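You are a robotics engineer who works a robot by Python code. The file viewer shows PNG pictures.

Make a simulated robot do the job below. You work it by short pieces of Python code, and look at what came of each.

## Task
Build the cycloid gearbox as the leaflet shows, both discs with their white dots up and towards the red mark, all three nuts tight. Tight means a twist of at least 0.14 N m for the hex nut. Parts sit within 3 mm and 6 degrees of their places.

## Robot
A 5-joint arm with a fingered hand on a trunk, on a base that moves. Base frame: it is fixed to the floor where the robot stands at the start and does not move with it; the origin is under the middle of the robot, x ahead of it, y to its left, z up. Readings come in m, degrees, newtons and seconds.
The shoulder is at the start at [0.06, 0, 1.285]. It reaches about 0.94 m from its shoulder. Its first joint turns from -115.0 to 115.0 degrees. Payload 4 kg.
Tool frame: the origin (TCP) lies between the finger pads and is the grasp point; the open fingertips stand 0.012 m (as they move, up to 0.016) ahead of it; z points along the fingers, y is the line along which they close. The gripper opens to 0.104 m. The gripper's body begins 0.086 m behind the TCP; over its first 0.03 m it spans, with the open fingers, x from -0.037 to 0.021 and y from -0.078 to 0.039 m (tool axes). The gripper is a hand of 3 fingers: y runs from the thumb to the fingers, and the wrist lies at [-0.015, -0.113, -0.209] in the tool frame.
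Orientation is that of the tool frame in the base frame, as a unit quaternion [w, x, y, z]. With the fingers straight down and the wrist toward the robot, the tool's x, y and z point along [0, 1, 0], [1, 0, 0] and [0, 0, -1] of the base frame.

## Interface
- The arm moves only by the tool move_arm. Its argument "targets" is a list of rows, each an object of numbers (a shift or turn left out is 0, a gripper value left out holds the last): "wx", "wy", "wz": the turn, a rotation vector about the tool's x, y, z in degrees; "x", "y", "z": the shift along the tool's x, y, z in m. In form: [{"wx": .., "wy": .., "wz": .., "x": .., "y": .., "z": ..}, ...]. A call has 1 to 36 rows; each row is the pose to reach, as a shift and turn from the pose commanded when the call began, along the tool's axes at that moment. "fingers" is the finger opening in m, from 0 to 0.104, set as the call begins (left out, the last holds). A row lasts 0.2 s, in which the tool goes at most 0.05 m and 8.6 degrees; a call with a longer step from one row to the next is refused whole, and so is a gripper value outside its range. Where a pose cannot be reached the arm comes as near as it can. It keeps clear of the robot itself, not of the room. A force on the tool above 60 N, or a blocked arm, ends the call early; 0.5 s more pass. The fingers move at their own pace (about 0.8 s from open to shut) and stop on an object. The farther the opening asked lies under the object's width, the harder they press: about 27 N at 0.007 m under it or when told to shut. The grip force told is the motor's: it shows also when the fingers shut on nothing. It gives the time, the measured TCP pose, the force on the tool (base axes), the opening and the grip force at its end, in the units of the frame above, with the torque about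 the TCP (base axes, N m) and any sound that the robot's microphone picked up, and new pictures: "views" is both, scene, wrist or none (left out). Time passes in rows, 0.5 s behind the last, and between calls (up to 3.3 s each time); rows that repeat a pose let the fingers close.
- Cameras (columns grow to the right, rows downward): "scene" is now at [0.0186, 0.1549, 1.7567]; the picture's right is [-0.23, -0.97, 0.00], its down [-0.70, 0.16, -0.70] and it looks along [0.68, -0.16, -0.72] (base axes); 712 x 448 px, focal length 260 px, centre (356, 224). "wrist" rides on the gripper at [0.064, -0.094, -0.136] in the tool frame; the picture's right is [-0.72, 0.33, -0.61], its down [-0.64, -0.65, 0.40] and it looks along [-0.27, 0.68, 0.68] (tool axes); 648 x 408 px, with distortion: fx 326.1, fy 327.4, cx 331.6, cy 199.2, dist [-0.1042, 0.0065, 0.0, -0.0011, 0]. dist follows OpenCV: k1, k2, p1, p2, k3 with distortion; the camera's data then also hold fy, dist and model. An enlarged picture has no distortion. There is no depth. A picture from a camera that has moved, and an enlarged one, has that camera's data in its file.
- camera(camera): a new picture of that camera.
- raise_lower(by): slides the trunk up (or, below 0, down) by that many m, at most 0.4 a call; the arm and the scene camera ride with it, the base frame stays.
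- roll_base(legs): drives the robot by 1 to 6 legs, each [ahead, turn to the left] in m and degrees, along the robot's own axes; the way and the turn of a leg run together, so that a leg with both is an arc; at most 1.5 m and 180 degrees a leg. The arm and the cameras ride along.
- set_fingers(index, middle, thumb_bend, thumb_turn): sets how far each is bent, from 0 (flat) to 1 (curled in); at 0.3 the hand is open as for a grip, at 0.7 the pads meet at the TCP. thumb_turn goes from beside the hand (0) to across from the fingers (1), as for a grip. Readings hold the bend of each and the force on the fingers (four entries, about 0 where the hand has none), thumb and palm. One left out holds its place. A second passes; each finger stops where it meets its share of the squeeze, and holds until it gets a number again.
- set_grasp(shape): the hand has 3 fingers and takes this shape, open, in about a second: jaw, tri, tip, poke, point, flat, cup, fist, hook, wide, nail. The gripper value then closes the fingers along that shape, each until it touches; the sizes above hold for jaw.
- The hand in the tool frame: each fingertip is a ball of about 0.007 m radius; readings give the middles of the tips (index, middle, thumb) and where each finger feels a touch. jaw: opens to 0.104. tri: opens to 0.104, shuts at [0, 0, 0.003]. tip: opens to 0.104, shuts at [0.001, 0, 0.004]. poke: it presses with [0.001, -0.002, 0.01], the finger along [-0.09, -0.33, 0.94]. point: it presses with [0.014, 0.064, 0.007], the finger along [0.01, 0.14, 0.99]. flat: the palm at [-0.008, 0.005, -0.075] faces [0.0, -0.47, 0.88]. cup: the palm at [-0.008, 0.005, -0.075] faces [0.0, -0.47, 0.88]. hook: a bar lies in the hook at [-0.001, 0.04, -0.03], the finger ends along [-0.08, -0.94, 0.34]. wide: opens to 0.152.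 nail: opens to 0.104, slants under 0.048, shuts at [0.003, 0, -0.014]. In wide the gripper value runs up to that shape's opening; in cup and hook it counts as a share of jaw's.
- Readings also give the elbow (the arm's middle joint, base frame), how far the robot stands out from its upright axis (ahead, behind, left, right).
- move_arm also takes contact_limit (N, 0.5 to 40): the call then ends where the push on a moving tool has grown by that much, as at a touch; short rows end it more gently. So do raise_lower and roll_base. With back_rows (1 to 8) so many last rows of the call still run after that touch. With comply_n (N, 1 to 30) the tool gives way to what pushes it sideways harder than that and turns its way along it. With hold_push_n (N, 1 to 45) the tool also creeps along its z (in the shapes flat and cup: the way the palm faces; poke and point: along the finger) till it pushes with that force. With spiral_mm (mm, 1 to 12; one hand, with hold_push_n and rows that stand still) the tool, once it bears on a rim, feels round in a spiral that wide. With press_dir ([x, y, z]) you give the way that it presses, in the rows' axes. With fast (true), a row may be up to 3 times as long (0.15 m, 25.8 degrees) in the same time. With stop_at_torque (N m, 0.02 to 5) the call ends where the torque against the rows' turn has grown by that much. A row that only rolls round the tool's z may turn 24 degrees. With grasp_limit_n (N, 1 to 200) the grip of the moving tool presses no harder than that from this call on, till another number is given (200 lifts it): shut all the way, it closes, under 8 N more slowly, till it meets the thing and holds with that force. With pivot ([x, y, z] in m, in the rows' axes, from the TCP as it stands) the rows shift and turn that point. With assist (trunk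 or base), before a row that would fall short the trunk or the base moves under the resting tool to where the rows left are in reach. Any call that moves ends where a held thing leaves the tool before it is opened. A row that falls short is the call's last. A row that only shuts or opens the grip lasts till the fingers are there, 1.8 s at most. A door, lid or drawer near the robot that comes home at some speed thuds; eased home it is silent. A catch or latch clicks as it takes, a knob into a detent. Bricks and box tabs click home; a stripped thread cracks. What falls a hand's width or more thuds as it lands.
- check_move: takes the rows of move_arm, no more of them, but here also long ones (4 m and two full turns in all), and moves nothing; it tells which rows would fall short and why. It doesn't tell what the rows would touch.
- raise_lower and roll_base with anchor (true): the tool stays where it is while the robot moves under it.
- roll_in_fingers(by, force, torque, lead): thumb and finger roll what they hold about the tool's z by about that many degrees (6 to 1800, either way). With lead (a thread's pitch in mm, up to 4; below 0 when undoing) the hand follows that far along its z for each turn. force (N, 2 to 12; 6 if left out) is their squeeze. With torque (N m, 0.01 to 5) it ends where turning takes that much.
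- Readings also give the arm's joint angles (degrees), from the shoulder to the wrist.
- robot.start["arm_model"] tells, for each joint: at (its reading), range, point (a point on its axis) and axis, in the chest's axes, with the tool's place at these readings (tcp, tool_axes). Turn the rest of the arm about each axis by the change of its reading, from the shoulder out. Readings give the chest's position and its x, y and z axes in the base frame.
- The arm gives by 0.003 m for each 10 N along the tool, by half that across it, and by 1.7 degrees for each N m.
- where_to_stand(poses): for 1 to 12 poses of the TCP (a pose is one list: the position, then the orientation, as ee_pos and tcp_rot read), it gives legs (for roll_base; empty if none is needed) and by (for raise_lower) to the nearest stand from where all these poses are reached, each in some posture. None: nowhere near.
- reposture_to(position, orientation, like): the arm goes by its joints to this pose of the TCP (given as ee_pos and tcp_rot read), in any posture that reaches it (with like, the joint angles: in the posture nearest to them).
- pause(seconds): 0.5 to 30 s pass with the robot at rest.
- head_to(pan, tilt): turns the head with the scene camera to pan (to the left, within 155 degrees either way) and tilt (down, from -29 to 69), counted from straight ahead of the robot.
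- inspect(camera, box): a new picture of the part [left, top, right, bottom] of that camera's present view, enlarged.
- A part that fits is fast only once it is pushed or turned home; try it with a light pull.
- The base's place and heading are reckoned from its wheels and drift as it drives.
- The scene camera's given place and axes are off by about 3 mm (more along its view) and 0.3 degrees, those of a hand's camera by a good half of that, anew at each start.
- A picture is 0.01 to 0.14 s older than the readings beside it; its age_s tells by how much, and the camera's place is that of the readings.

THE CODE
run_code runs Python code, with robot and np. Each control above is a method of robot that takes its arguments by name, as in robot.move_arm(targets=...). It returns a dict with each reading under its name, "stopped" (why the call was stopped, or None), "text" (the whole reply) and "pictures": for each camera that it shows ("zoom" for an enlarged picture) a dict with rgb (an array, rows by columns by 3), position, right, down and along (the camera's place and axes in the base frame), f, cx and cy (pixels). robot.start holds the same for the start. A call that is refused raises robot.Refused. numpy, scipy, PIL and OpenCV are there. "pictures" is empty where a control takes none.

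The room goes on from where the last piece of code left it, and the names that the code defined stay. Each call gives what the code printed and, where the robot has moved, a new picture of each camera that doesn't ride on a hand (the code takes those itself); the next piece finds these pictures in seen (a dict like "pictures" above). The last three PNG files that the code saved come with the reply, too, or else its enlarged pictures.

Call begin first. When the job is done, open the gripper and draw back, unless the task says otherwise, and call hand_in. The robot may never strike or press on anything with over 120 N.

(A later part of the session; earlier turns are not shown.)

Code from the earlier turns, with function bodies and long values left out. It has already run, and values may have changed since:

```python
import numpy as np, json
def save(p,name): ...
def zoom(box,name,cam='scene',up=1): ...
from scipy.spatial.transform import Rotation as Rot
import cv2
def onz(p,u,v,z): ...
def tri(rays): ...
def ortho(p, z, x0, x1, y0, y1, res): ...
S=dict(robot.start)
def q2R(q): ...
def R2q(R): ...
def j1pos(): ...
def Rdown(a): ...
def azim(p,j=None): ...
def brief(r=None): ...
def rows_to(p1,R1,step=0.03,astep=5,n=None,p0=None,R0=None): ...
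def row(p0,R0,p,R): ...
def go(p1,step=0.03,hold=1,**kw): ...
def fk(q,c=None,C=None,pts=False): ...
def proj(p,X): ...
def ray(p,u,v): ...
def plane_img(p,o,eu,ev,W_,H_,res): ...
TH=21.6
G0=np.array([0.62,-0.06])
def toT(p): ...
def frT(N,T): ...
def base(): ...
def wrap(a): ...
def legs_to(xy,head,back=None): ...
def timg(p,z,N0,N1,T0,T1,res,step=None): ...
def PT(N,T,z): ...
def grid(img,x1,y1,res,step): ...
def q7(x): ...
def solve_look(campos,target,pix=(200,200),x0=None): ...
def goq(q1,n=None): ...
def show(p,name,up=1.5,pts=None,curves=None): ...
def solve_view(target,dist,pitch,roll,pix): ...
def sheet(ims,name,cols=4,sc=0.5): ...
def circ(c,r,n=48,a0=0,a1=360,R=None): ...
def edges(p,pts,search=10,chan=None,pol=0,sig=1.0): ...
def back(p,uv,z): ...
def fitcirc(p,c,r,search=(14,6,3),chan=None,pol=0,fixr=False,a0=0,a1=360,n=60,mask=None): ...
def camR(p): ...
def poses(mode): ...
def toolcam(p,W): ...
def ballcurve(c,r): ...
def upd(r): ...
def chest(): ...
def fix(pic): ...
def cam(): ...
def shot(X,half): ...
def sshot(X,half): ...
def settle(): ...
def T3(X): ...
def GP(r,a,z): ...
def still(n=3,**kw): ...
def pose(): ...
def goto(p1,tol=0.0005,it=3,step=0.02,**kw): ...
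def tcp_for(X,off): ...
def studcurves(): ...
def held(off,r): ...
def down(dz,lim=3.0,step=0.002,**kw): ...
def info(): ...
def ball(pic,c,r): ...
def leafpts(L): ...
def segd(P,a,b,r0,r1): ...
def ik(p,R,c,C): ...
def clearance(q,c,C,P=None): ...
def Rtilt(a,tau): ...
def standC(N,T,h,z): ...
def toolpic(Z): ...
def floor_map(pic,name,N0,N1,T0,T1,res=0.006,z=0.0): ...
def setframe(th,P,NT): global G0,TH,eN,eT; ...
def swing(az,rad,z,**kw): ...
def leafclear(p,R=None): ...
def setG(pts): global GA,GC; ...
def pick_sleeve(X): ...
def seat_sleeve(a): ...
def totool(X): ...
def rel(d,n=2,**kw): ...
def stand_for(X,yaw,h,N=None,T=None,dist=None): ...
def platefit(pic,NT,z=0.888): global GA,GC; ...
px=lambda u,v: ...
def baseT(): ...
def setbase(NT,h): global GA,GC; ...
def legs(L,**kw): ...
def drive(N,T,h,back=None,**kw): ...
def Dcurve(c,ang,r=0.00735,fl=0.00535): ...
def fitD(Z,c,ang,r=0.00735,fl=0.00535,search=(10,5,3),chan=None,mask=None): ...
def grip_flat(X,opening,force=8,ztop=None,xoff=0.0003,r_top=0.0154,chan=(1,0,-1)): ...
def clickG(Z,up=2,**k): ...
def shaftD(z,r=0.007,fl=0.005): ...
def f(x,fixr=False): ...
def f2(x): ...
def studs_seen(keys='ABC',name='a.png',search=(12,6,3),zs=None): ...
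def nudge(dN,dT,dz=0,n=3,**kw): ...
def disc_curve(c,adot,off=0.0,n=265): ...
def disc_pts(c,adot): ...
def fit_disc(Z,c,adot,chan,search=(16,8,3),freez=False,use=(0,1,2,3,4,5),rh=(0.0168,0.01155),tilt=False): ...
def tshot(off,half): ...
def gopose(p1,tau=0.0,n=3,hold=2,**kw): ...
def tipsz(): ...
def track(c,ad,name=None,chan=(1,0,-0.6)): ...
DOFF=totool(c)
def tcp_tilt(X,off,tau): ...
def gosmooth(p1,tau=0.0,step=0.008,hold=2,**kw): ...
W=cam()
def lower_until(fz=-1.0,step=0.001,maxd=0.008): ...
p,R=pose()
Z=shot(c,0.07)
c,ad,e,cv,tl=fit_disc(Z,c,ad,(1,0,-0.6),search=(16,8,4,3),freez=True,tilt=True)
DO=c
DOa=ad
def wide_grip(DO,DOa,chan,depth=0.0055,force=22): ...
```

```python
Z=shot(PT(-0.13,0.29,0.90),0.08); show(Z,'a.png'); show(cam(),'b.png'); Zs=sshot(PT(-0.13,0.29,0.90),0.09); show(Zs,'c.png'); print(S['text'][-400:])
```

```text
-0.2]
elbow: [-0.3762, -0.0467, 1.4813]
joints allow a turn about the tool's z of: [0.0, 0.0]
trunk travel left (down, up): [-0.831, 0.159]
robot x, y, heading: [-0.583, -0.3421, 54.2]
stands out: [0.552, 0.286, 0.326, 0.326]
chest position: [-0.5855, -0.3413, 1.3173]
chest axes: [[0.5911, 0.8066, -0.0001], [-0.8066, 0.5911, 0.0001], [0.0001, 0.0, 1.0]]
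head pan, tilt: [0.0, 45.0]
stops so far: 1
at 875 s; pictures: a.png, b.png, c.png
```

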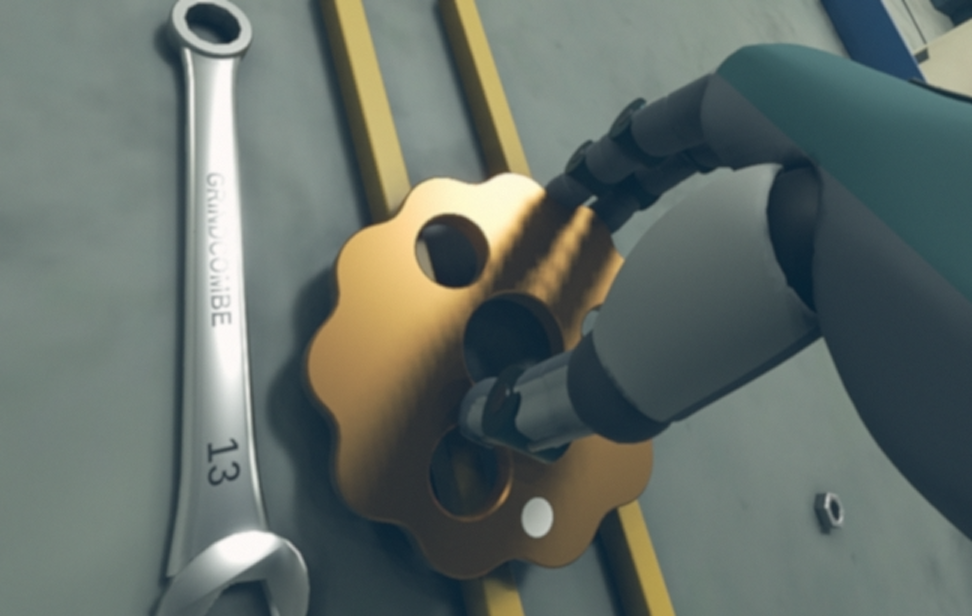

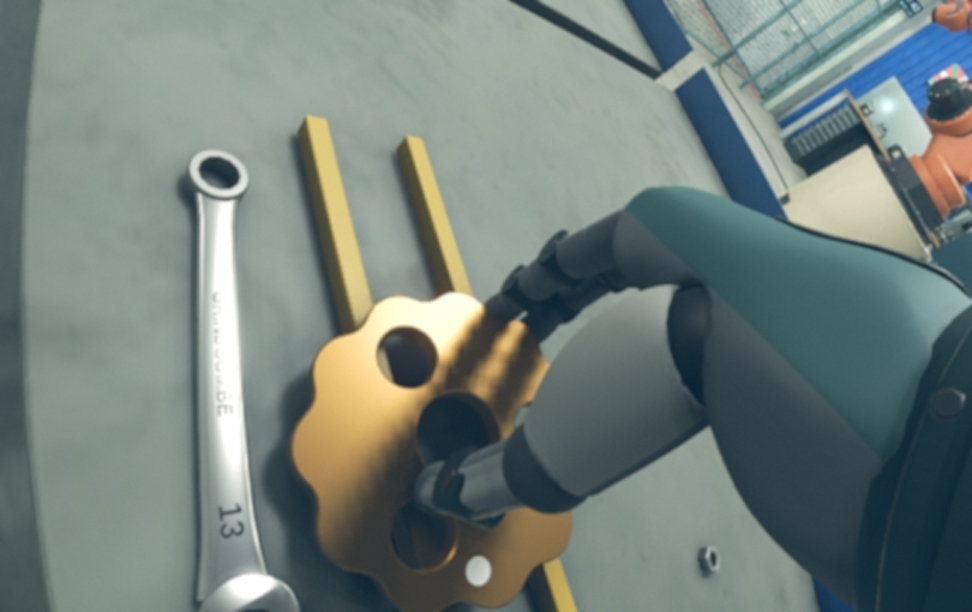

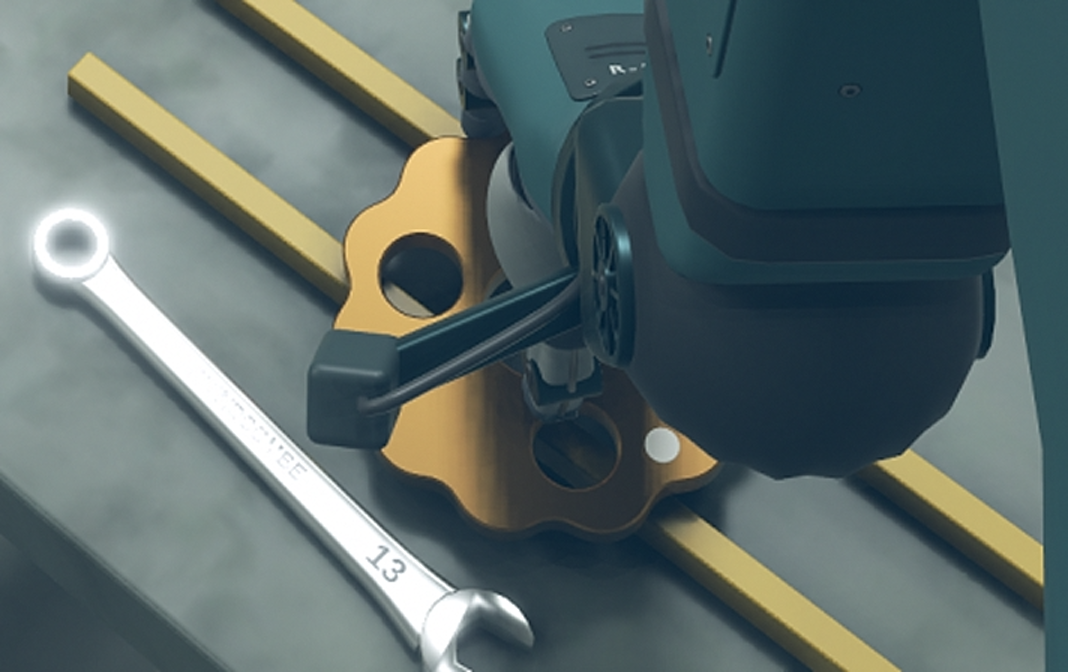

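```python
r=upd(robot.move_arm(targets=[dict(z=-0.001),dict(z=-0.002),dict(z=-0.004),dict(z=-0.006),dict(z=-0.008),dict(z=-0.01)],fingers=0.1)); info()
p,R=pose(); go(p+[0,0,0.03],step=0.01); gosmooth(PT(-0.11,0.26,1.0),0,step=0.02); settle()
Z=shot(PT(-0.13,0.29,0.9015),0.075); c,ad,e,cv,tl=fit_disc(Z,PT(-0.131,0.288,0.9015),DOa,(1,0,-0.6),search=(25,16,8,4,3),freez=True,tilt=True); print(T3(c),wrap(ad-TH),e,tl); show(Z,'a.png',curves=cv); DO=c; DOa=ad
ims=[];FZ={}
for sh,o in (('wide',0.14),('wide',0.106),('tri',0.078),('tri',0.036),('nail',0.036)):
    if S['shape']!=sh: upd(robot.set_grasp(shape=sh))
    still(5,fingers=o); FZ[sh,o]=(toolpic(robot.camera(camera='wrist')['pictures']['wrist']),np.array(S['fingertips']),S['bend']); print(sh,o,S['bend'],S['fingertips'])
    ims.append(cv2.resize(FZ[sh,o][0]['rgb'][130:408,220:460],None,fx=1.6,fy=1.6,interpolation=cv2.INTER_CUBIC))
sheet(ims,'b.png',cols=3,sc=1)
```

```text
t878 TCP [-0.1195  0.2998  0.9204] yawT 41.08 tilt [-0.06  0.91] F [0.3, -0.1, 0.1] T [0.0, -0.05, -0.02] op 0.0965 gf 0.0 ff [0.0, 0.1, 0.1, 0.0, 0.0, 0.1] | stops so far: 1
[-0.131   0.2871  0.9021] -104.3219298175133 0.16964276344664245 [-0.18931579  0.12526417]
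wide 0.14 [0.19, 0.2, 0.0, 1.0] [[0.0062, 0.0759, -0.0082], [-0.0107, 0.0768, -0.0079], [-0.0005, -0.078, -0.0093]]
wide 0.106 [0.3, 0.29, 0.29, 0.97] [[0.0054, 0.058, 0.0024], [-0.0108, 0.0604, 0.0025], [0.0002, -0.0606, 0.0016]]
tri 0.078 [0.4, 0.4, 0.41, 0.99] [[0.0086, 0.046, 0.0038], [-0.008, 0.0457, 0.0039], [-0.0002, -0.047, 0.0028]]
tri 0.036 [0.56, 0.56, 0.56, 1.0] [[0.0082, 0.0243, 0.0041], [-0.0093, 0.0246, 0.0039], [-0.0003, -0.025, 0.0032]]
nail 0.036 [0.67, 0.93, 0.47, 1.0] [[0.0027, 0.0252, -0.0141], [-0.0083, -0.0043, -0.0473], [0.001, -0.026, -0.0145]]
at 892 s; pictures: scene, a.png, b.png
```

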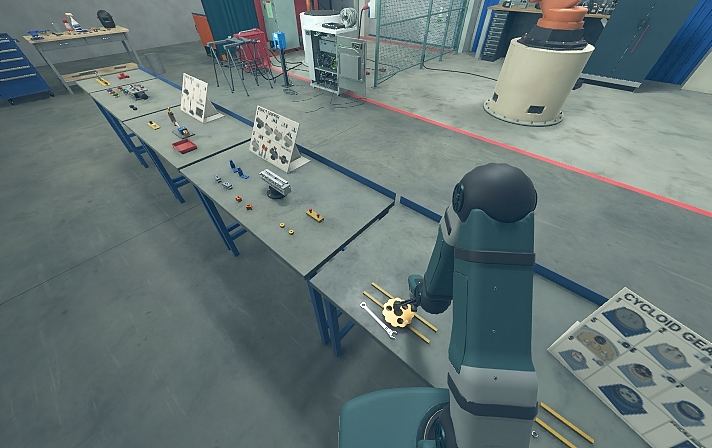

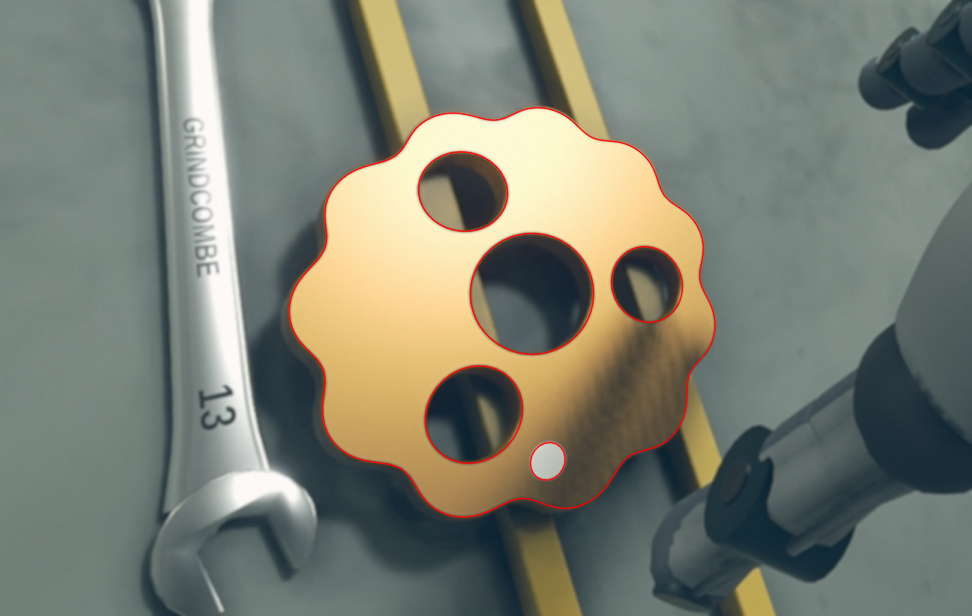

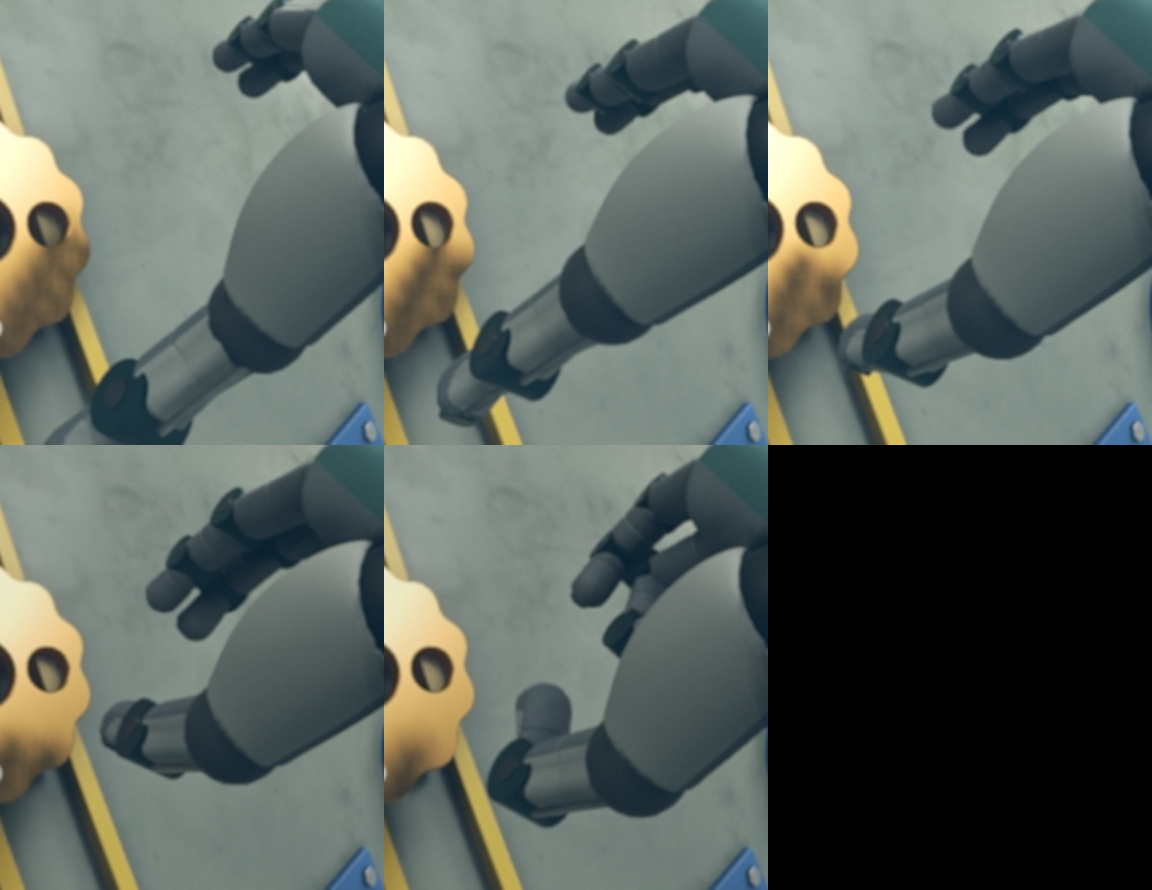

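```python
caps={('wide',0.14):((114,386),(237,27)),('wide',0.106):((104,344),(205,74)),('tri',0.078):((112,330),(196,77)),('tri',0.036):((131,285),(180,103)),('nail',0.036):((127,323),(216,112))}
for dxo in (0.008,0.0095,0.011):
  for k,(ut,ui) in caps.items():
    pic,ft,b=FZ[k]; o=[]
    for u,t,sg,dx in ((ut,ft[2],-1,dxo),(ui,ft[0],1,dxo-0.0015)):
        O,d=ray(pic,220+u[0]/1.6,130+u[1]/1.6); X=O+d*((t[0]+dx)-O[0])/d[0]; v=t-X
        o.append('joint (%.3f %.3f) len %.4f splay %.0f'%(X[1],X[2],np.hypot(v[1],v[2]),np.degrees(np.arctan2(sg*v[1],v[2]))))
    print(dxo,k,' | '.join(o))
```

```text
0.008 ('wide', 0.14) joint (-0.064 -0.028) len 0.0232 splay 38 | joint (0.083 -0.019) len 0.0126 splay -34
0.008 ('wide', 0.106) joint (-0.053 -0.016) len 0.0190 splay 24 | joint (0.060 -0.008) len 0.0102 splay -9
0.008 ('tri', 0.078) joint (-0.049 -0.016) len 0.0188 splay -6 | joint (0.054 -0.008) len 0.0144 splay -32
0.008 ('tri', 0.036) joint (-0.035 -0.015) len 0.0211 splay -30 | joint (0.041 -0.005) len 0.0186 splay -62
0.008 ('nail', 0.036) joint (-0.049 -0.024) len 0.0248 splay -67 | joint (0.029 -0.024) len 0.0108 splay -20
0.0095 ('wide', 0.14) joint (-0.065 -0.031) len 0.0250 splay 32 | joint (0.078 -0.022) len 0.0139 splay -8
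0.0095 ('wide', 0.106) joint (-0.054 -0.019) len 0.0215 splay 17 | joint (0.055 -0.011) len 0.0139 splay 11
0.0095 ('tri', 0.078) joint (-0.050 -0.019) len 0.0220 splay -8 | joint (0.049 -0.012) len 0.0163 splay -11
0.0095 ('tri', 0.036) joint (-0.037 -0.018) len 0.0246 splay -29 | joint (0.037 -0.008) len 0.0177 splay -44
0.0095 ('nail', 0.036) joint (-0.050 -0.027) len 0.0272 splay -62 | joint (0.026 -0.027) len 0.0131 splay -1
0.011 ('wide', 0.14) joint (-0.065 -0.033) len 0.0270 splay 28 | joint (0.073 -0.025) len 0.0173 splay 10
0.011 ('wide', 0.106) joint (-0.055 -0.022) len 0.0242 splay 13 | joint (0.051 -0.015) len 0.0186 splay 22
0.011 ('tri', 0.078) joint (-0.051 -0.022) len 0.0253 splay -10 | joint (0.045 -0.016) len 0.0198 splay 4
0.011 ('tri', 0.036) joint (-0.039 -0.021) len 0.0280 splay -29 | joint (0.033 -0.012) len 0.0184 splay -27
0.011 ('nail', 0.036) joint (-0.051 -0.030) len 0.0298 splay -58 | joint (0.022 -0.030) len 0.0163 splay 10
at 892 s; pictures: none, as the robot has not moved
```

```python
upd(robot.set_grasp(shape='tri')); still(4,fingers=0.047)
def turn_for(X,yaw):
    """in-place turn that gives the wanted table yaw at X"""
    x,h=baseT(); best=None
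    for d in np.arange(-70,70.1,0.25):
        a=np.radians(h+d); j=frT(*(x+0.06*np.array([np.cos(a),np.sin(a)]))); e=abs(wrap(azim(X,j)-TH-yaw))+abs(d)*1e-4
        if best is None or e<best[0]: best=(e,d)
    return best
lobe=wrap(DOa-TH+8.18+4*32.727); e,d=turn_for(DO,lobe); print(lobe,e,d)
go(PT(-0.11,0.26,1.08))
legs([[0,d]])
Z=shot(DO,0.1)
go(PT(-0.11,0.26,0.99),hold=3); settle()
Z=shot(DO,0.075); c,ad,e,cv,tl=fit_disc(Z,DO,TH+lobe-139.09,(1,0,-0.6),search=(25,16,8,4,3),freez=True); show(Z,'a.png',curves=cv); DO=c; DOa=ad
print(T3(c),wrap(ad-TH),e,'yaw',wrap(azim(c)-TH),'lobe',wrap(ad-TH+139.09))
```

```text
34.766070182486686 0.015164642912293583 45.75
legs [[0.0, 45.75]] odo [-0.4718 -0.0245] 86.45 cmd [-0.4719 -0.0245] 85.71 None
[-0.1321  0.2868  0.904 ] -104.40627611319441 0.2587036181674879 yaw 34.807989399717485 lobe 34.68372388680558
at 901 s; pictures: scene, a.png
```

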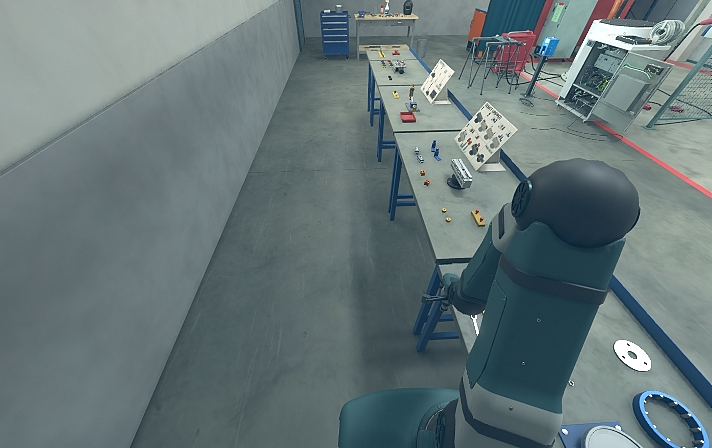

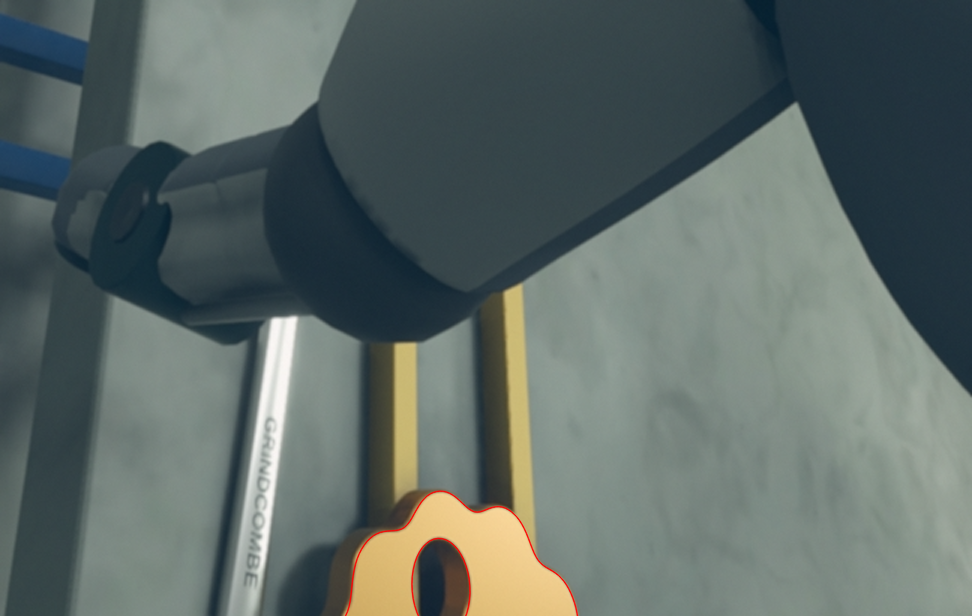

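```python
info(); print(S['joint angles'])
def arc(p1,tau=0.0,step=0.025,astep=3.0,hold=2,**kw):
    p0,R0=pose(); p1=np.array(p1,float); j=j1pos(); h=base()[1]
    pol=lambda p:(wrap(np.degrees(np.arctan2(p[1]-j[1],p[0]-j[0]))-h),np.hypot(p[0]-j[0],p[1]-j[1]),p[2])
    a,b=np.array(pol(p0)),np.array(pol(p1)); t0=np.degrees(Rot.from_matrix(Rdown(azim(p0)).T@R0).as_rotvec())
    n=int(max(2,np.ceil(1.25*np.hypot(np.radians(b[0]-a[0])*max(a[1],b[1]),np.linalg.norm(b[1:]-a[1:]))/step),np.ceil(1.25*abs(b[0]-a[0])/astep),np.ceil(abs(tau-t0[0])/2)))
    if n>34:
        m=(a+b)/2; r=arc([j[0]+m[1]*np.cos(np.radians(h+m[0])),j[1]+m[1]*np.sin(np.radians(h+m[0])),m[2]],(tau+t0[0])/2,step,astep,0,**kw)
        return r if r['stopped'] else arc(p1,tau,step,astep,hold,**kw)
    rows=[]
    for k in range(1,n+1):
        s_=k/n; s_=0.5*s_+0.5*(3*s_**2-2*s_**3); m=a+(b-a)*s_; p=np.array([j[0]+m[1]*np.cos(np.radians(h+m[0])),j[1]+m[1]*np.sin(np.radians(h+m[0])),m[2]])
        rows.append(row(p0,R0,p,Rdown(azim(p))@Rot.from_rotvec(np.radians(t0*(1-s_)+np.array([tau,0,0])*s_)).as_matrix()))
    r=upd(robot.move_arm(targets=rows+[rows[-1]]*hold,**kw))
    if np.linalg.norm(pose()[0]-p1)>0.006 and hold: print('ARC FELL SHORT'); info()
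    return r
arc(PT(-0.085,0.285,0.98)); settle(); info(); print(S['joint angles'])
Z=shot(DO,0.075); c,ad,e,cv,tl=fit_disc(Z,DO-[0,0,0.002],DOa,(1,0,-0.6),search=(16,8,4,3),freez=True); show(Z,'a.png',curves=cv); DO=c; DOa=ad
print(T3(c),wrap(ad-TH),e,'yaw',wrap(azim(c)-TH),'lobe',wrap(ad-TH+139.09))
```

```text
t901 TCP [-0.3404  0.3921  1.0578] yawT 68.66 tilt [-0.28 -0.32] F [0.4, -0.3, 0.3] T [0.03, 0.0, 0.0] op 0.0471 gf 0.0 ff [0.0, 0.0, 0.0, 0.1, 0.1, 0.0] | stops so far: 1
[17.4, 24.3, 0.0, 146.7, 0.0, -27.7, -0.5]
t906 TCP [-0.0864  0.2841  0.9792] yawT 31.16 tilt [ 0.1  -0.14] F [-0.6, 0.3, -0.1] T [-0.03, -0.01, 0.03] op 0.0471 gf 0.1 ff [0.0, 0.0, 0.1, 0.0, 0.1, 0.1] | stops so far: 1
[54.4, 43.9, 0.0, 129.3, 0.0, -30.1, 0.1]
[-0.1303  0.2874  0.9021] -104.32763334262911 0.22912314042545467 yaw 34.74192903215467 lobe 34.762366657370876
at 906 s; pictures: scene, a.png
```

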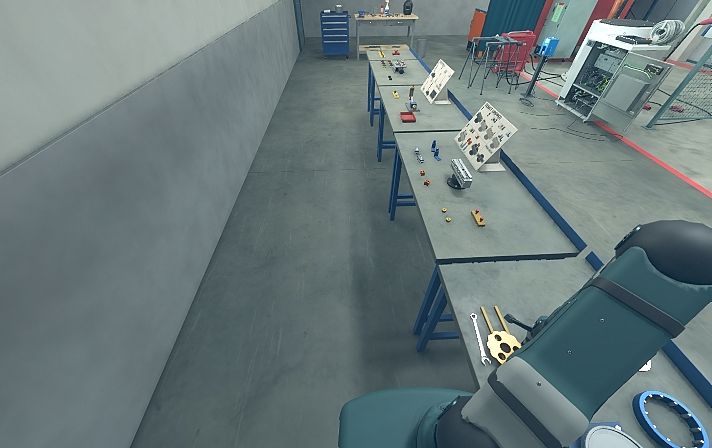

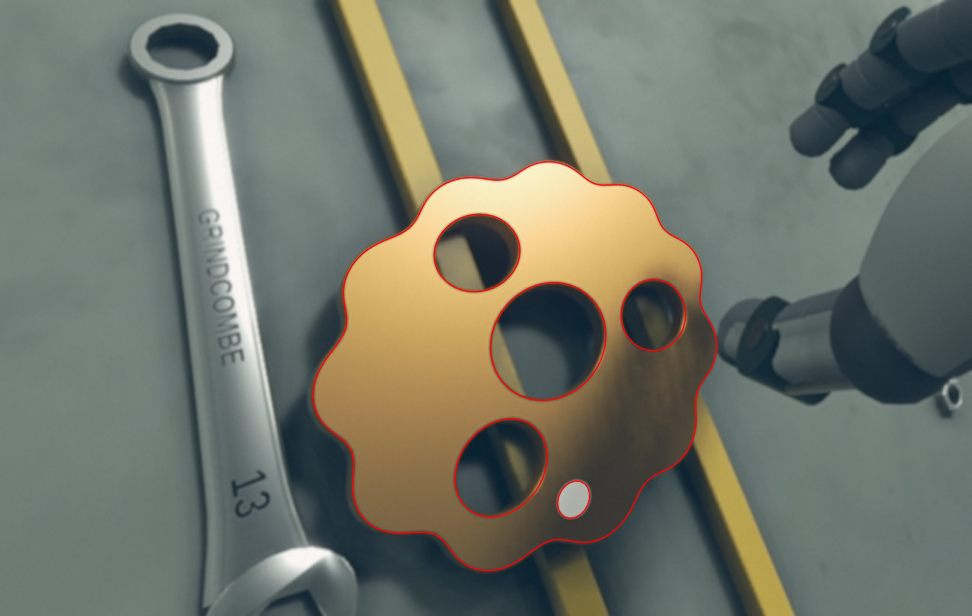

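```python
def er_of(a): return np.array([np.cos(np.radians(a)),np.sin(np.radians(a)),0])
def web_down(DO,DOa,lobe_w,chan,depth=0.006,tau=-3.5):
    still(4,fingers=0.049); th=np.array(S['fingertips'][2]); print(S['fingertips'])
    X=DO+0.0028*er_of(lobe_w)
    arc(tcp_tilt(X+[0,0,0.03],th,tau),tau); g=tcp_tilt(X+[0,0,0.014],th,tau); gopose(g,tau); gopose(g,tau,n=1); settle()
    c,ad=track(DO,DOa,chan=chan); p,R=pose(); d=c+0.0028*er_of(lobe_w)-(p+R@th); print('corr',d.round(4)); d[2]=0; rel(R.T@d,3)
    p,R=pose(); r=down((p+R@th)[2]-(c[2]-depth),lim=2,step=0.0015); info(); print(tipsz(),c[2])
    return c,ad,r
def lift_check(c,ad,chan,n=3):
    for k in range(n):
        p,R=pose(); u=R.T@[0,0,1.0]
        r=upd(robot.move_arm(targets=[dict(zip('xyz',map(float,u*d))) for d in (0.001,0.0025,0.004,0.004,0.004)])); info(); print(S['fingertips'],S.get('touch'))
        c,ad=track(c+[0,0,0.003],ad,'a.png',chan=chan)
        if r['stopped']: break
    return c,ad
OR=(1,0,-0.6)
c,ad,r=web_down(DO,DOa,DOa+139.09,OR)
if not r['stopped']:
    p,R=pose(); d=R.T@er_of(DOa+139.09)
    r=upd(robot.move_arm(targets=[dict(zip('xyz',map(float,d*0.002*k))) for k in (1,2,3,4,5,6,7,8,9,9)])); info()
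    rel(-d*0.005,3); c,ad=track(c+0.012*er_of(DOa+139.09),ad,'a.png')
    r=still(8,fingers=0.0,grasp_limit_n=27); info(); print(S['fingertips'],S.get('touch'),tipsz()); c,ad=track(c,ad,'a.png')
    c,ad=lift_check(c,ad,OR)
```

```text
[[0.0087, 0.0309, 0.0043], [-0.0089, 0.0312, 0.0037], [-0.0006, -0.032, 0.0036]]
   disc [-0.0005 -0.0365  0.0173] [-0.1307  0.2875  0.9019] -104.33 0.34 [-0.43  0.11]
corr [-0.0005 -0.0006 -0.014 ]
t914 TCP [-0.1027  0.3086  0.9031] yawT 35.20 tilt [-0.2   3.84] F [0.0, 0.4, 1.1] T [0.03, -0.03, -0.02] op 0.0485 gf 0.2 ff [0.0, 0.1, 0.1, 0.0, 0.1, 0.0] | stops so far: 1
[0.9008, 0.9015, 0.8973] 0.9019236120218606
t916 TCP [-0.0874  0.3173  0.9029] yawT 35.17 tilt [-0.3  3.9] F [-1.3, -1.3, 1.0] T [-0.01, -0.03, -0.01] op 0.0487 gf 0.1 ff [0.0, 0.1, 0.0, 0.1, 2.2, 0.0] | stops so far: 1
   disc [ 0.0002 -0.0371 -0.0016] [-0.1219  0.294   0.9018] -104.38 0.28 [-0.31  0.04]
t920 TCP [-0.0905  0.3145  0.9031] yawT 35.14 tilt [-0.24  3.76] F [-0.6, -1.5, -0.5] T [-0.04, -0.05, -0.01] op 0.0309 gf 27.1 ff [11.4, 11.0, 0.0, 0.1, 24.4, 0.0] | stops so far: 1
[[0.0087, 0.0225, 0.0035], [-0.0099, 0.0227, 0.0025], [0.0001, -0.0238, 0.0034]] [[0.0062, 0.0191, 0.0031], [-0.0074, 0.0193, 0.003], [0.0004, -0.02, 0.0037]] [0.9011, 0.9021, 0.8981]
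   disc [ 0.0008 -0.036  -0.0016] [-0.1203  0.2944  0.9024] -104.68 0.33 [-0.13 -0.56]
t921 TCP [-0.0897  0.3158  0.906 ] yawT 35.13 tilt [-0.36  4.13] F [1.2, -0.7, -5.0] T [0.08, -0.13, -0.01] op 0.0304 gf 26.8 ff [11.1, 11.2, 0.1, 0.0, 23.4, 0.0] | stops so far: 1
[[0.0087, 0.0225, 0.0035], [-0.0099, 0.0227, 0.0025], [0.0012, -0.0234, 0.0029]] [[0.0068, 0.0194, 0.0038], [-0.0069, 0.0189, 0.0032], [0.0008, -0.02, 0.003]]
   disc [ 0.0015 -0.0364 -0.0003] [-0.1203  0.2961  0.9037] -105.34 0.35 [ 0.69 -2.94]
t922 TCP [-0.0907  0.3157  0.9095] yawT 35.17 tilt [-0.27  4.15] F [0.2, 0.4, -6.7] T [0.2, -0.16, -0.02] op 0.0304 gf 26.6 ff [11.3, 11.2, 0.0, 0.0, 23.5, 0.1] | stops so far: 1
[[0.0087, 0.0225, 0.0035], [-0.0094, 0.0222, 0.0029], [0.0012, -0.0234, 0.0029]] [[0.0075, 0.0189, 0.0027], [-0.0071, 0.0189, 0.0029], [0.0013, -0.0202, 0.003]]
   disc [ 0.0015 -0.0366  0.0004] [-0.1214  0.2959  0.9064] -105.47 0.3 [ 2.24 -2.55]
t924 TCP [-0.0916  0.3159  0.9155] yawT 35.26 tilt [-0.28  3.83] F [0.0, 0.3, -6.5] T [0.14, -0.17, -0.02] op 0.03 gf 27.5 ff [12.3, 11.9, 0.0, 0.0, 23.8, 0.0] | stops so far: 1
[[0.0087, 0.0225, 0.0035], [-0.0094, 0.0222, 0.0029], [0.0004, -0.0252, 0.0033]] [[0.0073, 0.0185, 0.0029], [-0.0072, 0.0187, 0.0032], [0.0002, -0.0207, 0.0036]]
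   disc [ 0.001  -0.0367  0.0006] [-0.122   0.2956  0.9124] -105.0 0.28 [ 2.18 -2.53]
at 924 s; pictures: scene, a.png
```

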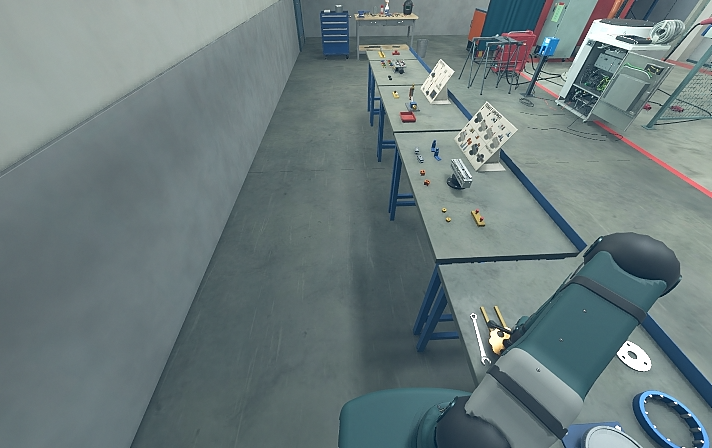

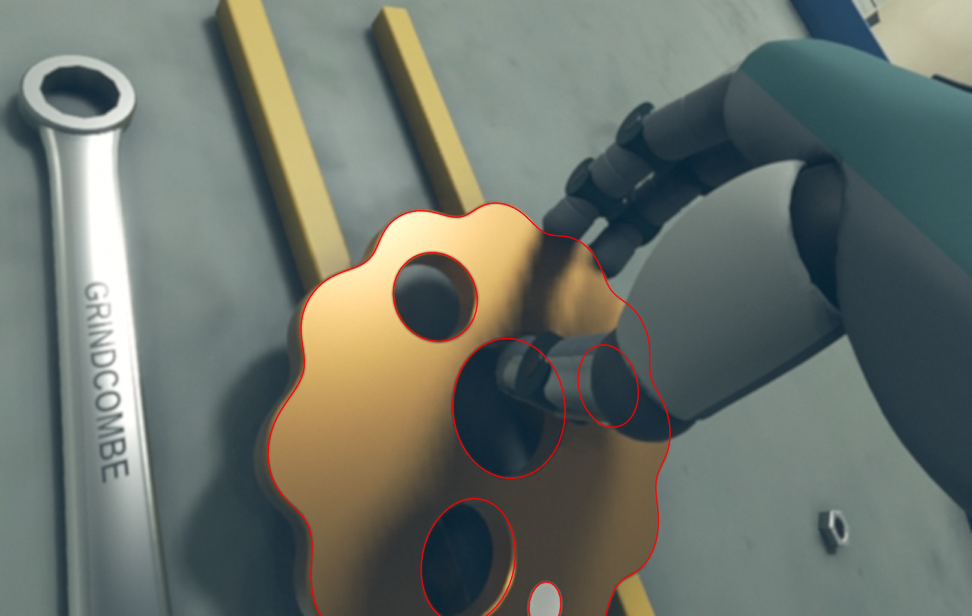

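```python
DOFF=totool(c); DA=wrap(ad-np.degrees(np.arctan2(pose()[1][1,1],pose()[1][0,1])))
def yaw(): R=pose()[1]; return np.degrees(np.arctan2(R[1,1],R[0,1]))
def inhand(name='a.png',chan=OR):
    global DOFF,DA,DN
    p,R=pose(); Z=shot(p+R@DOFF,0.07); c,ad,e,cv,tl=fit_disc(Z,p+R@DOFF,yaw()+DA,chan,search=(12,8,4,3),freez=True,tilt=True)
    DOFF=totool(c); DA=wrap(ad-yaw()); DN=R.T@Rot.from_rotvec(np.radians(np.r_[tl,0])).as_matrix()[:,2]
    print('  inhand',DOFF.round(4),'dot rel',round(DA,2),'normal(tool xy deg)',np.degrees(DN[:2]).round(2),'| world',T3(c),'dot',round(wrap(ad-TH),2),'tilt',tl.round(2),round(e,2))
    if name: show(Z,name,curves=cv)
    return c,ad,tl
upd(robot.pause(seconds=8)); inhand()
p,R=pose()
for d in ([0,0.04,0.005],[0,-0.04,0.015],[0,0,0]):
    arc(p+np.r_[frT(d[0],d[1])-G0,d[2]],-3.8,step=0.012); inhand()
info()
```

```text
inhand [-0.0008 -0.0371  0.0013] dot rel -138.31 normal(tool xy deg) [-0.87  0.38] | world [-0.1213  0.2941  0.9118] dot -103.11 tilt [ 3.05 -1.75] 0.33
  inhand [ 0.0018 -0.0371  0.0016] dot rel -141.82 normal(tool xy deg) [-0.1  -0.03] | world [-0.1213  0.3346  0.9167] dot -103.02 tilt [ 3.03 -2.23] 0.34
  inhand [ 0.0012 -0.0372  0.0018] dot rel -141.22 normal(tool xy deg) [-0.18 -0.18] | world [-0.1235  0.2581  0.9251] dot -110.79 tilt [ 2.94 -2.38] 0.33
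  inhand [ 0.0012 -0.0372  0.0018] dot rel -141.28 normal(tool xy deg) [-0.09 -0.38] | world [-0.1225  0.2975  0.9106] dot -106.32 tilt [ 3.48 -2.73] 0.31
t938 TCP [-0.0915  0.3177  0.915 ] yawT 34.96 tilt [0.08 4.03] F [0.4, -0.2, -6.4] T [0.17, -0.15, 0.02] op 0.0287 gf 26.8 ff [13.6, 12.9, 0.0, 0.0, 24.8, 0.0] | stops so far: 1
at 938 s; pictures: scene, a.png
```

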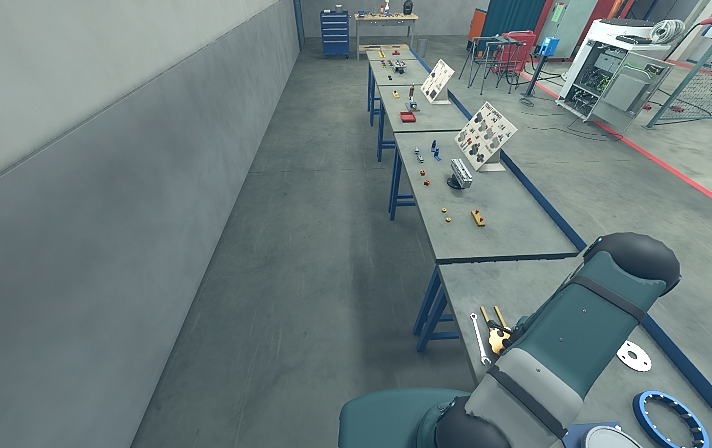

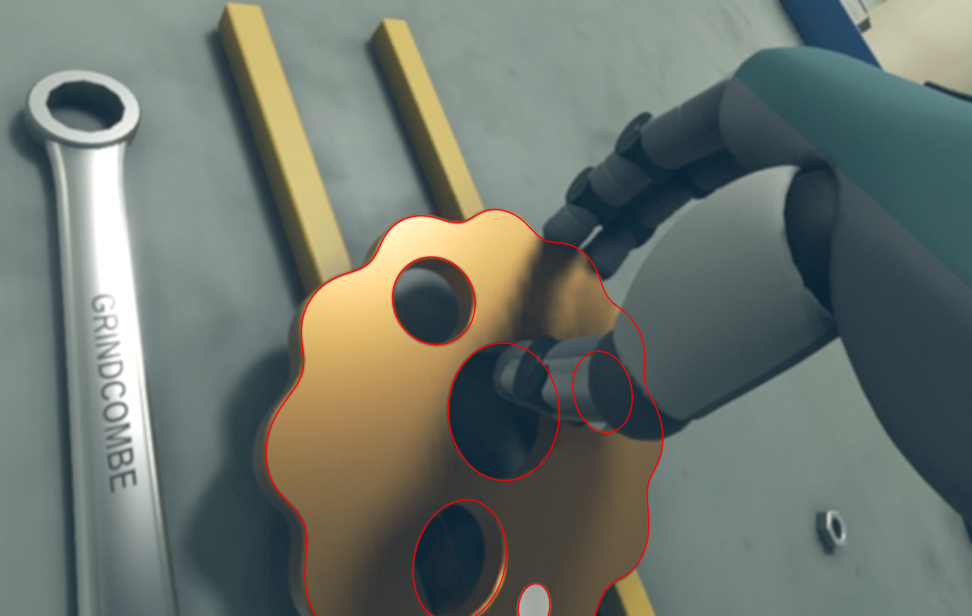

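```python
g=tcp_tilt(PT(-0.123,0.172,0.910),DOFF,-1.0)
arc(g,-1.0,step=0.012); c,ad,tl=inhand()
r=down(0.012,lim=4,step=0.001); info(); lower_until(-0.8); c,ad,tl=inhand()
still(5,fingers=0.049); info(); c,ad=track(c,ad,'a.png'); print('L1',wrap(ad-TH+139.09+32.727))
```

```text
inhand [ 0.0007 -0.037   0.0024] dot rel -140.13 normal(tool xy deg) [ 0.66 -0.86] | world [-0.1225  0.1698  0.9108] dot -121.33 tilt [ 0.46 -2.  ] 0.33
t945 TCP [-0.0891  0.1821  0.9036] yawT 18.96 tilt [0.01 0.84] F [0.2, 0.0, -5.0] T [0.05, -0.1, 0.04] op 0.0287 gf 26.8 ff [14.5, 13.7, 0.0, 0.0, 25.8, 0.1] | stops so far: 1
stopped in row 12: touch
t948 TCP [-0.0889  0.1808  0.9029] yawT 18.90 tilt [0.02 0.89] F [-1.1, 2.6, 3.1] T [0.08, -0.05, 0.05] op 0.0291 gf 27.1 ff [14.8, 13.0, 0.0, 0.1, 26.6, 0.1] | stops so far: 1
  inhand [ 0.0018 -0.0362  0.0004] dot rel -141.23 normal(tool xy deg) [-0.3   1.04] | world [-0.1237  0.1707  0.9019] dot -122.33 tilt [0.18 0.3 ] 0.35
t950 TCP [-0.0891  0.1817  0.903 ] yawT 18.91 tilt [0.02 0.65] F [0.7, -0.5, 0.5] T [0.01, -0.01, 0.03] op 0.0498 gf 0.0 ff [0.0, 0.0, 0.1, 0.1, 0.0, 0.0] | stops so far: 1
   disc [ 0.0016 -0.0362  0.0012] [-0.1239  0.1715  0.9014] -122.36 0.33 [-0.45 -0.12]
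L1 49.45490353608966
at 950 s; pictures: scene, a.png
```

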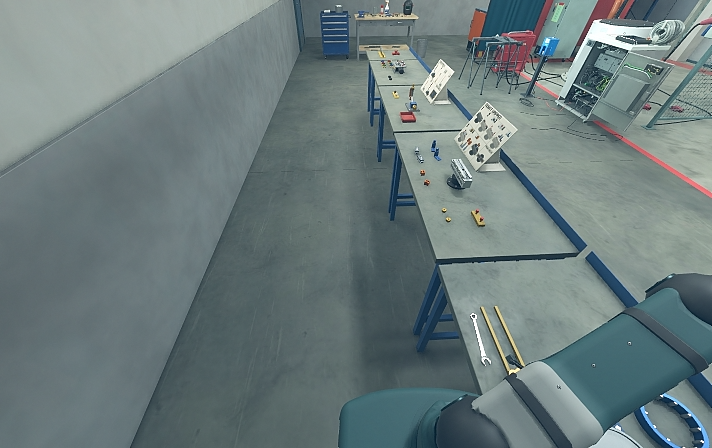

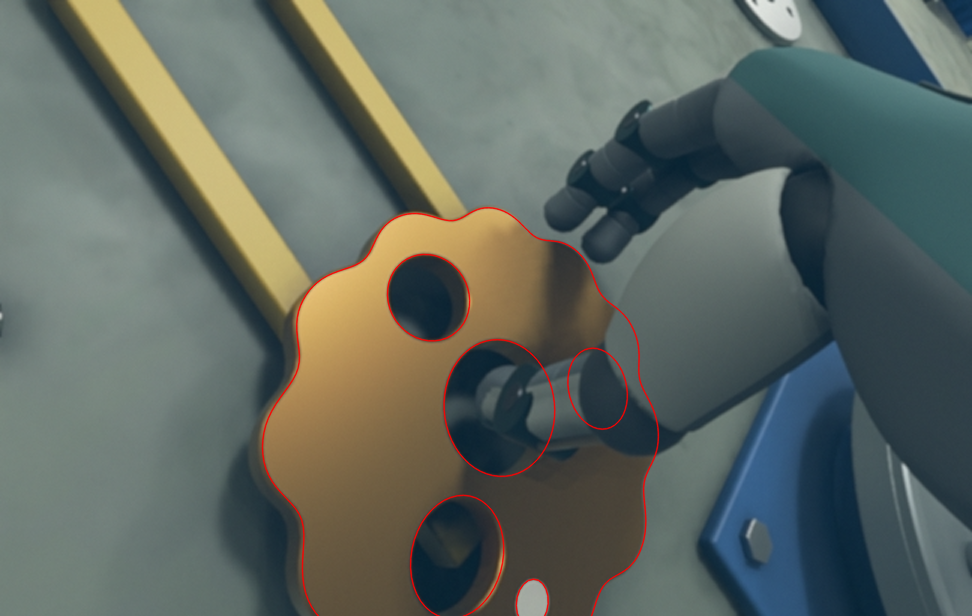

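```python
DO,DOa=c,ad
down(-0.02,lim=4,step=0.004); still(4,fingers=0.075); th=np.array(S['fingertips'][2])
gopose(tcp_tilt(DO+[0,0,0.015],th,-3),-3); gopose(tcp_tilt(DO+[0,0,0.015],th,-3),-3,n=1); r=down(0.02,lim=2,step=0.002); info(); print(tipsz())
def slide(t0,t1,z,th,tau=-3,n=30):
    p0,R0=pose(); rows=[]
    for k in range(1,n+1):
        t=np.array(t0)+(np.array(t1)-np.array(t0))*k/n; g=tcp_tilt(PT(*t,z),th,tau); rows.append(row(p0,R0,g,Rtilt(azim(g),tau)))
    return upd(robot.move_arm(targets=rows+[rows[-1]]))
c,ad=DO,DOa
for t0,t1 in (((-0.1235,0.172),(-0.121,0.29)),((-0.121,0.29),(-0.119,0.39))):
    r=slide(t0,t1,0.8965,th,n=20); info(); c,ad=track(PT(t1[0],t1[1]-0.009,0.9018),ad+2,'a.png'); print('L1',wrap(ad-TH+139.09+32.727))
```

```text
t957 TCP [-0.0822  0.1863  0.9039] yawT 18.95 tilt [0.25 3.02] F [0.2, 0.5, -0.1] T [0.02, -0.03, -0.02] op 0.0737 gf 0.0 ff [0.1, 0.0, 0.0, 0.1, 0.0, 0.0] | stops so far: 1
[0.9018, 0.9021, 0.8985]
t962 TCP [-0.0845  0.3144  0.9013] yawT 34.29 tilt [0.11 2.63] F [0.9, -1.5, 0.6] T [0.01, 0.03, 0.04] op 0.0753 gf 0.0 ff [0.0, 0.0, 0.0, 0.0, 1.9, 0.0] | stops so far: 1
   disc [-0.0074 -0.0517 -0.0034] [-0.1231  0.279   0.9023] -119.14 0.3 [-0.06 -0.28]
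L1 52.67676948018723
t966 TCP [-0.0858  0.4201  0.9014] yawT 43.99 tilt [-0.22  3.09] F [0.1, -2.8, 1.0] T [-0.01, 0.0, 0.06] op 0.0762 gf 0.0 ff [0.1, 0.1, 0.0, 0.0, 2.2, 0.1] | stops so far: 1
   disc [-0.0058 -0.0526 -0.0039] [-0.1198  0.3793  0.9025] -114.71 0.34 [-0.28  0.04]
L1 57.106490172454954
at 966 s; pictures: scene, a.png
```

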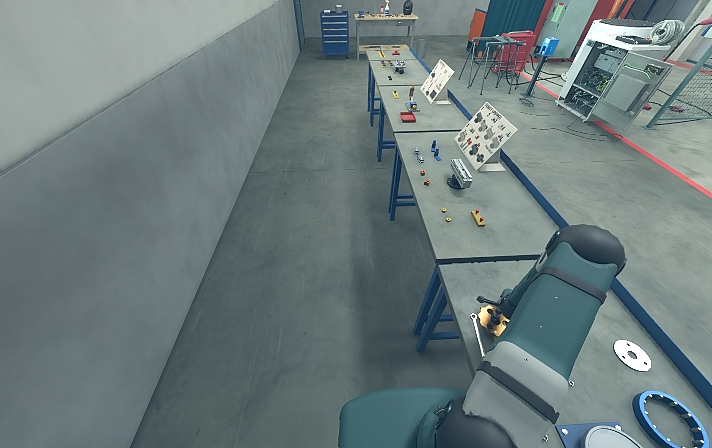

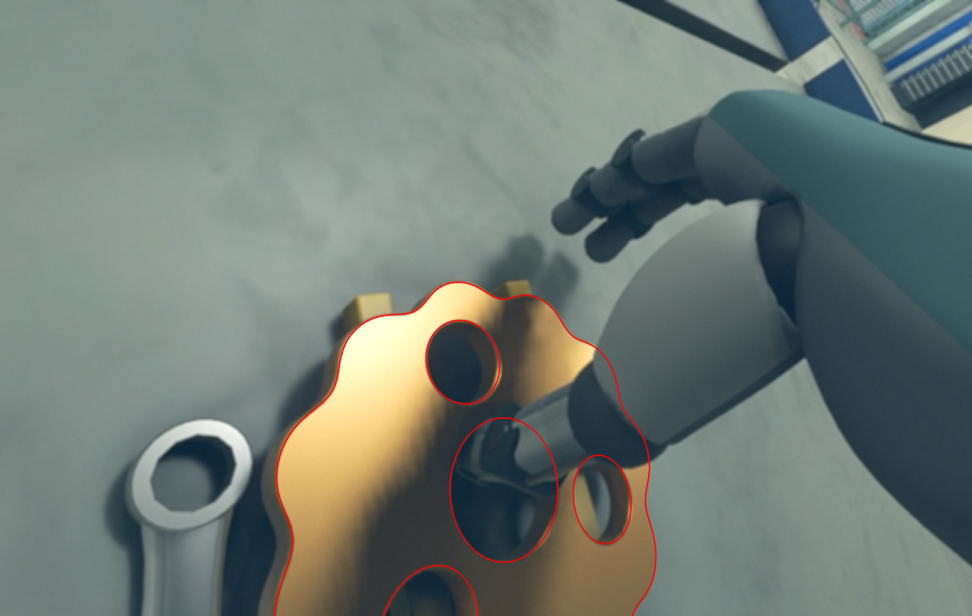

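```python
DO,DOa=c,ad
nudge(0,-0.008); down(-0.025,lim=4,step=0.004)
c,ad,r=web_down(DO,DOa,azim(DO),OR,depth=0.0095,tau=-7)
if not r['stopped']:
    r=still(8,fingers=0.0,grasp_limit_n=200); info(); print(S['fingertips'],S.get('touch'),tipsz()); c,ad=track(c,ad,'a.png')
    c,ad=lift_check(c,ad,OR)
    DOFF=totool(c); DA=wrap(ad-yaw()); inhand()
    upd(robot.pause(seconds=8)); inhand(); info()
```

```text
[[0.0089, 0.0317, 0.0047], [-0.0094, 0.0321, 0.0043], [-0.0002, -0.0318, 0.003]]
   disc [-0.0004 -0.0357  0.0151] [-0.1199  0.3791  0.9027] -114.64 0.3 [-0.33  0.07]
corr [ 0.0004  0.0002 -0.0125]
t977 TCP [-0.095   0.4026  0.9007] yawT 43.31 tilt [-0.19  6.78] F [1.0, -0.4, -0.8] T [-0.01, 0.0, -0.02] op 0.0487 gf 0.0 ff [0.0, 0.1, 0.0, 0.1, 0.1, 0.0] | stops so far: 1
[0.8998, 0.9003, 0.894] 0.9027453768619078
t980 TCP [-0.0948  0.4025  0.899 ] yawT 43.27 tilt [-0.21  6.57] F [1.8, 1.0, 0.1] T [0.01, 0.02, -0.04] op 0.0327 gf 24.6 ff [10.4, 8.6, 0.0, 0.0, 17.7, 0.1] | stops so far: 1
[[0.0079, 0.0257, 0.0042], [-0.0083, 0.0241, 0.0027], [0.0002, -0.0233, 0.0024]] [[0.009, 0.0214, 0.0039], [-0.0093, 0.0194, 0.0031], [-0.0003, -0.0178, 0.0022]] [0.8978, 0.8991, 0.894]
   disc [ 0.     -0.0335 -0.0074] [-0.1197  0.3791  0.9026] -115.4 0.27 [-0.26  0.07]
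t982 TCP [-0.0947  0.4027  0.9016] yawT 43.31 tilt [-0.19  6.88] F [0.7, 0.5, -4.2] T [0.0, -0.06, 0.03] op 0.0318 gf 27.2 ff [12.6, 10.9, 0.1, 0.1, 23.9, 0.1] | stops so far: 1
[[0.0081, 0.0251, 0.0029], [-0.0078, 0.0231, 0.003], [0.0006, -0.0219, 0.0025]] [[0.0083, 0.0206, 0.0031], [-0.0092, 0.0187, 0.0026], [0.0012, -0.0176, 0.0025]]
   disc [ 0.0004 -0.0338 -0.0065] [-0.1199  0.3795  0.904 ] -115.35 0.29 [ 0.32 -1.88]
t983 TCP [-0.0951  0.4018  0.9043] yawT 43.34 tilt [-0.22  6.95] F [-0.3, 0.3, -5.7] T [0.15, -0.11, -0.03] op 0.0312 gf 27.4 ff [12.0, 10.9, 0.0, 0.0, 23.7, 0.0] | stops so far: 1
[[0.0081, 0.0251, 0.0029], [-0.0096, 0.0226, 0.0026], [0.0006, -0.0224, 0.0023]] [[0.0081, 0.0207, 0.0032], [-0.0104, 0.0193, 0.0028], [-0.0002, -0.019, 0.0032]]
   disc [ 0.0002 -0.0349 -0.0051] [-0.1209  0.3778  0.9051] -115.15 0.36 [ 2.67 -2.57]
t984 TCP [-0.0954  0.4023  0.9091] yawT 43.34 tilt [-0.22  7.09] F [-0.3, 0.2, -6.2] T [0.18, -0.13, 0.0] op 0.0312 gf 27.0 ff [12.3, 10.8, 0.0, 0.0, 23.6, 0.1] | stops so far: 1
[[0.0086, 0.0247, 0.0048], [-0.0101, 0.0229, 0.003], [0.0006, -0.0224, 0.0023]] [[0.0101, 0.0207, 0.0033], [-0.0104, 0.0194, 0.0023], [0.0018, -0.0192, 0.0032]]
   disc [ 0.0005 -0.0349 -0.0046] [-0.1214  0.3785  0.9094] -115.95 0.33 [ 3.53 -2.54]
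  inhand [ 0.0005 -0.035  -0.0045] dot rel -159.31 normal(tool xy deg) [0.05 2.74] | world [-0.1214  0.3784  0.9093] dot -115.96 tilt [ 3.56 -2.56] 0.32
  inhand [ 0.0001 -0.0349 -0.0045] dot rel -158.62 normal(tool xy deg) [0.07 2.63] | world [-0.121   0.3783  0.9092] dot -115.34 tilt [ 3.67 -2.64] 0.28
t992 TCP [-0.0953  0.4023  0.9091] yawT 43.28 tilt [-0.21  7.12] F [-0.3, 0.1, -6.0] T [0.19, -0.13, 0.01] op 0.0311 gf 27.0 ff [11.8, 10.8, 0.0, 0.0, 23.5, 0.0] | stops so far: 1
at 992 s; pictures: scene, a.png
```

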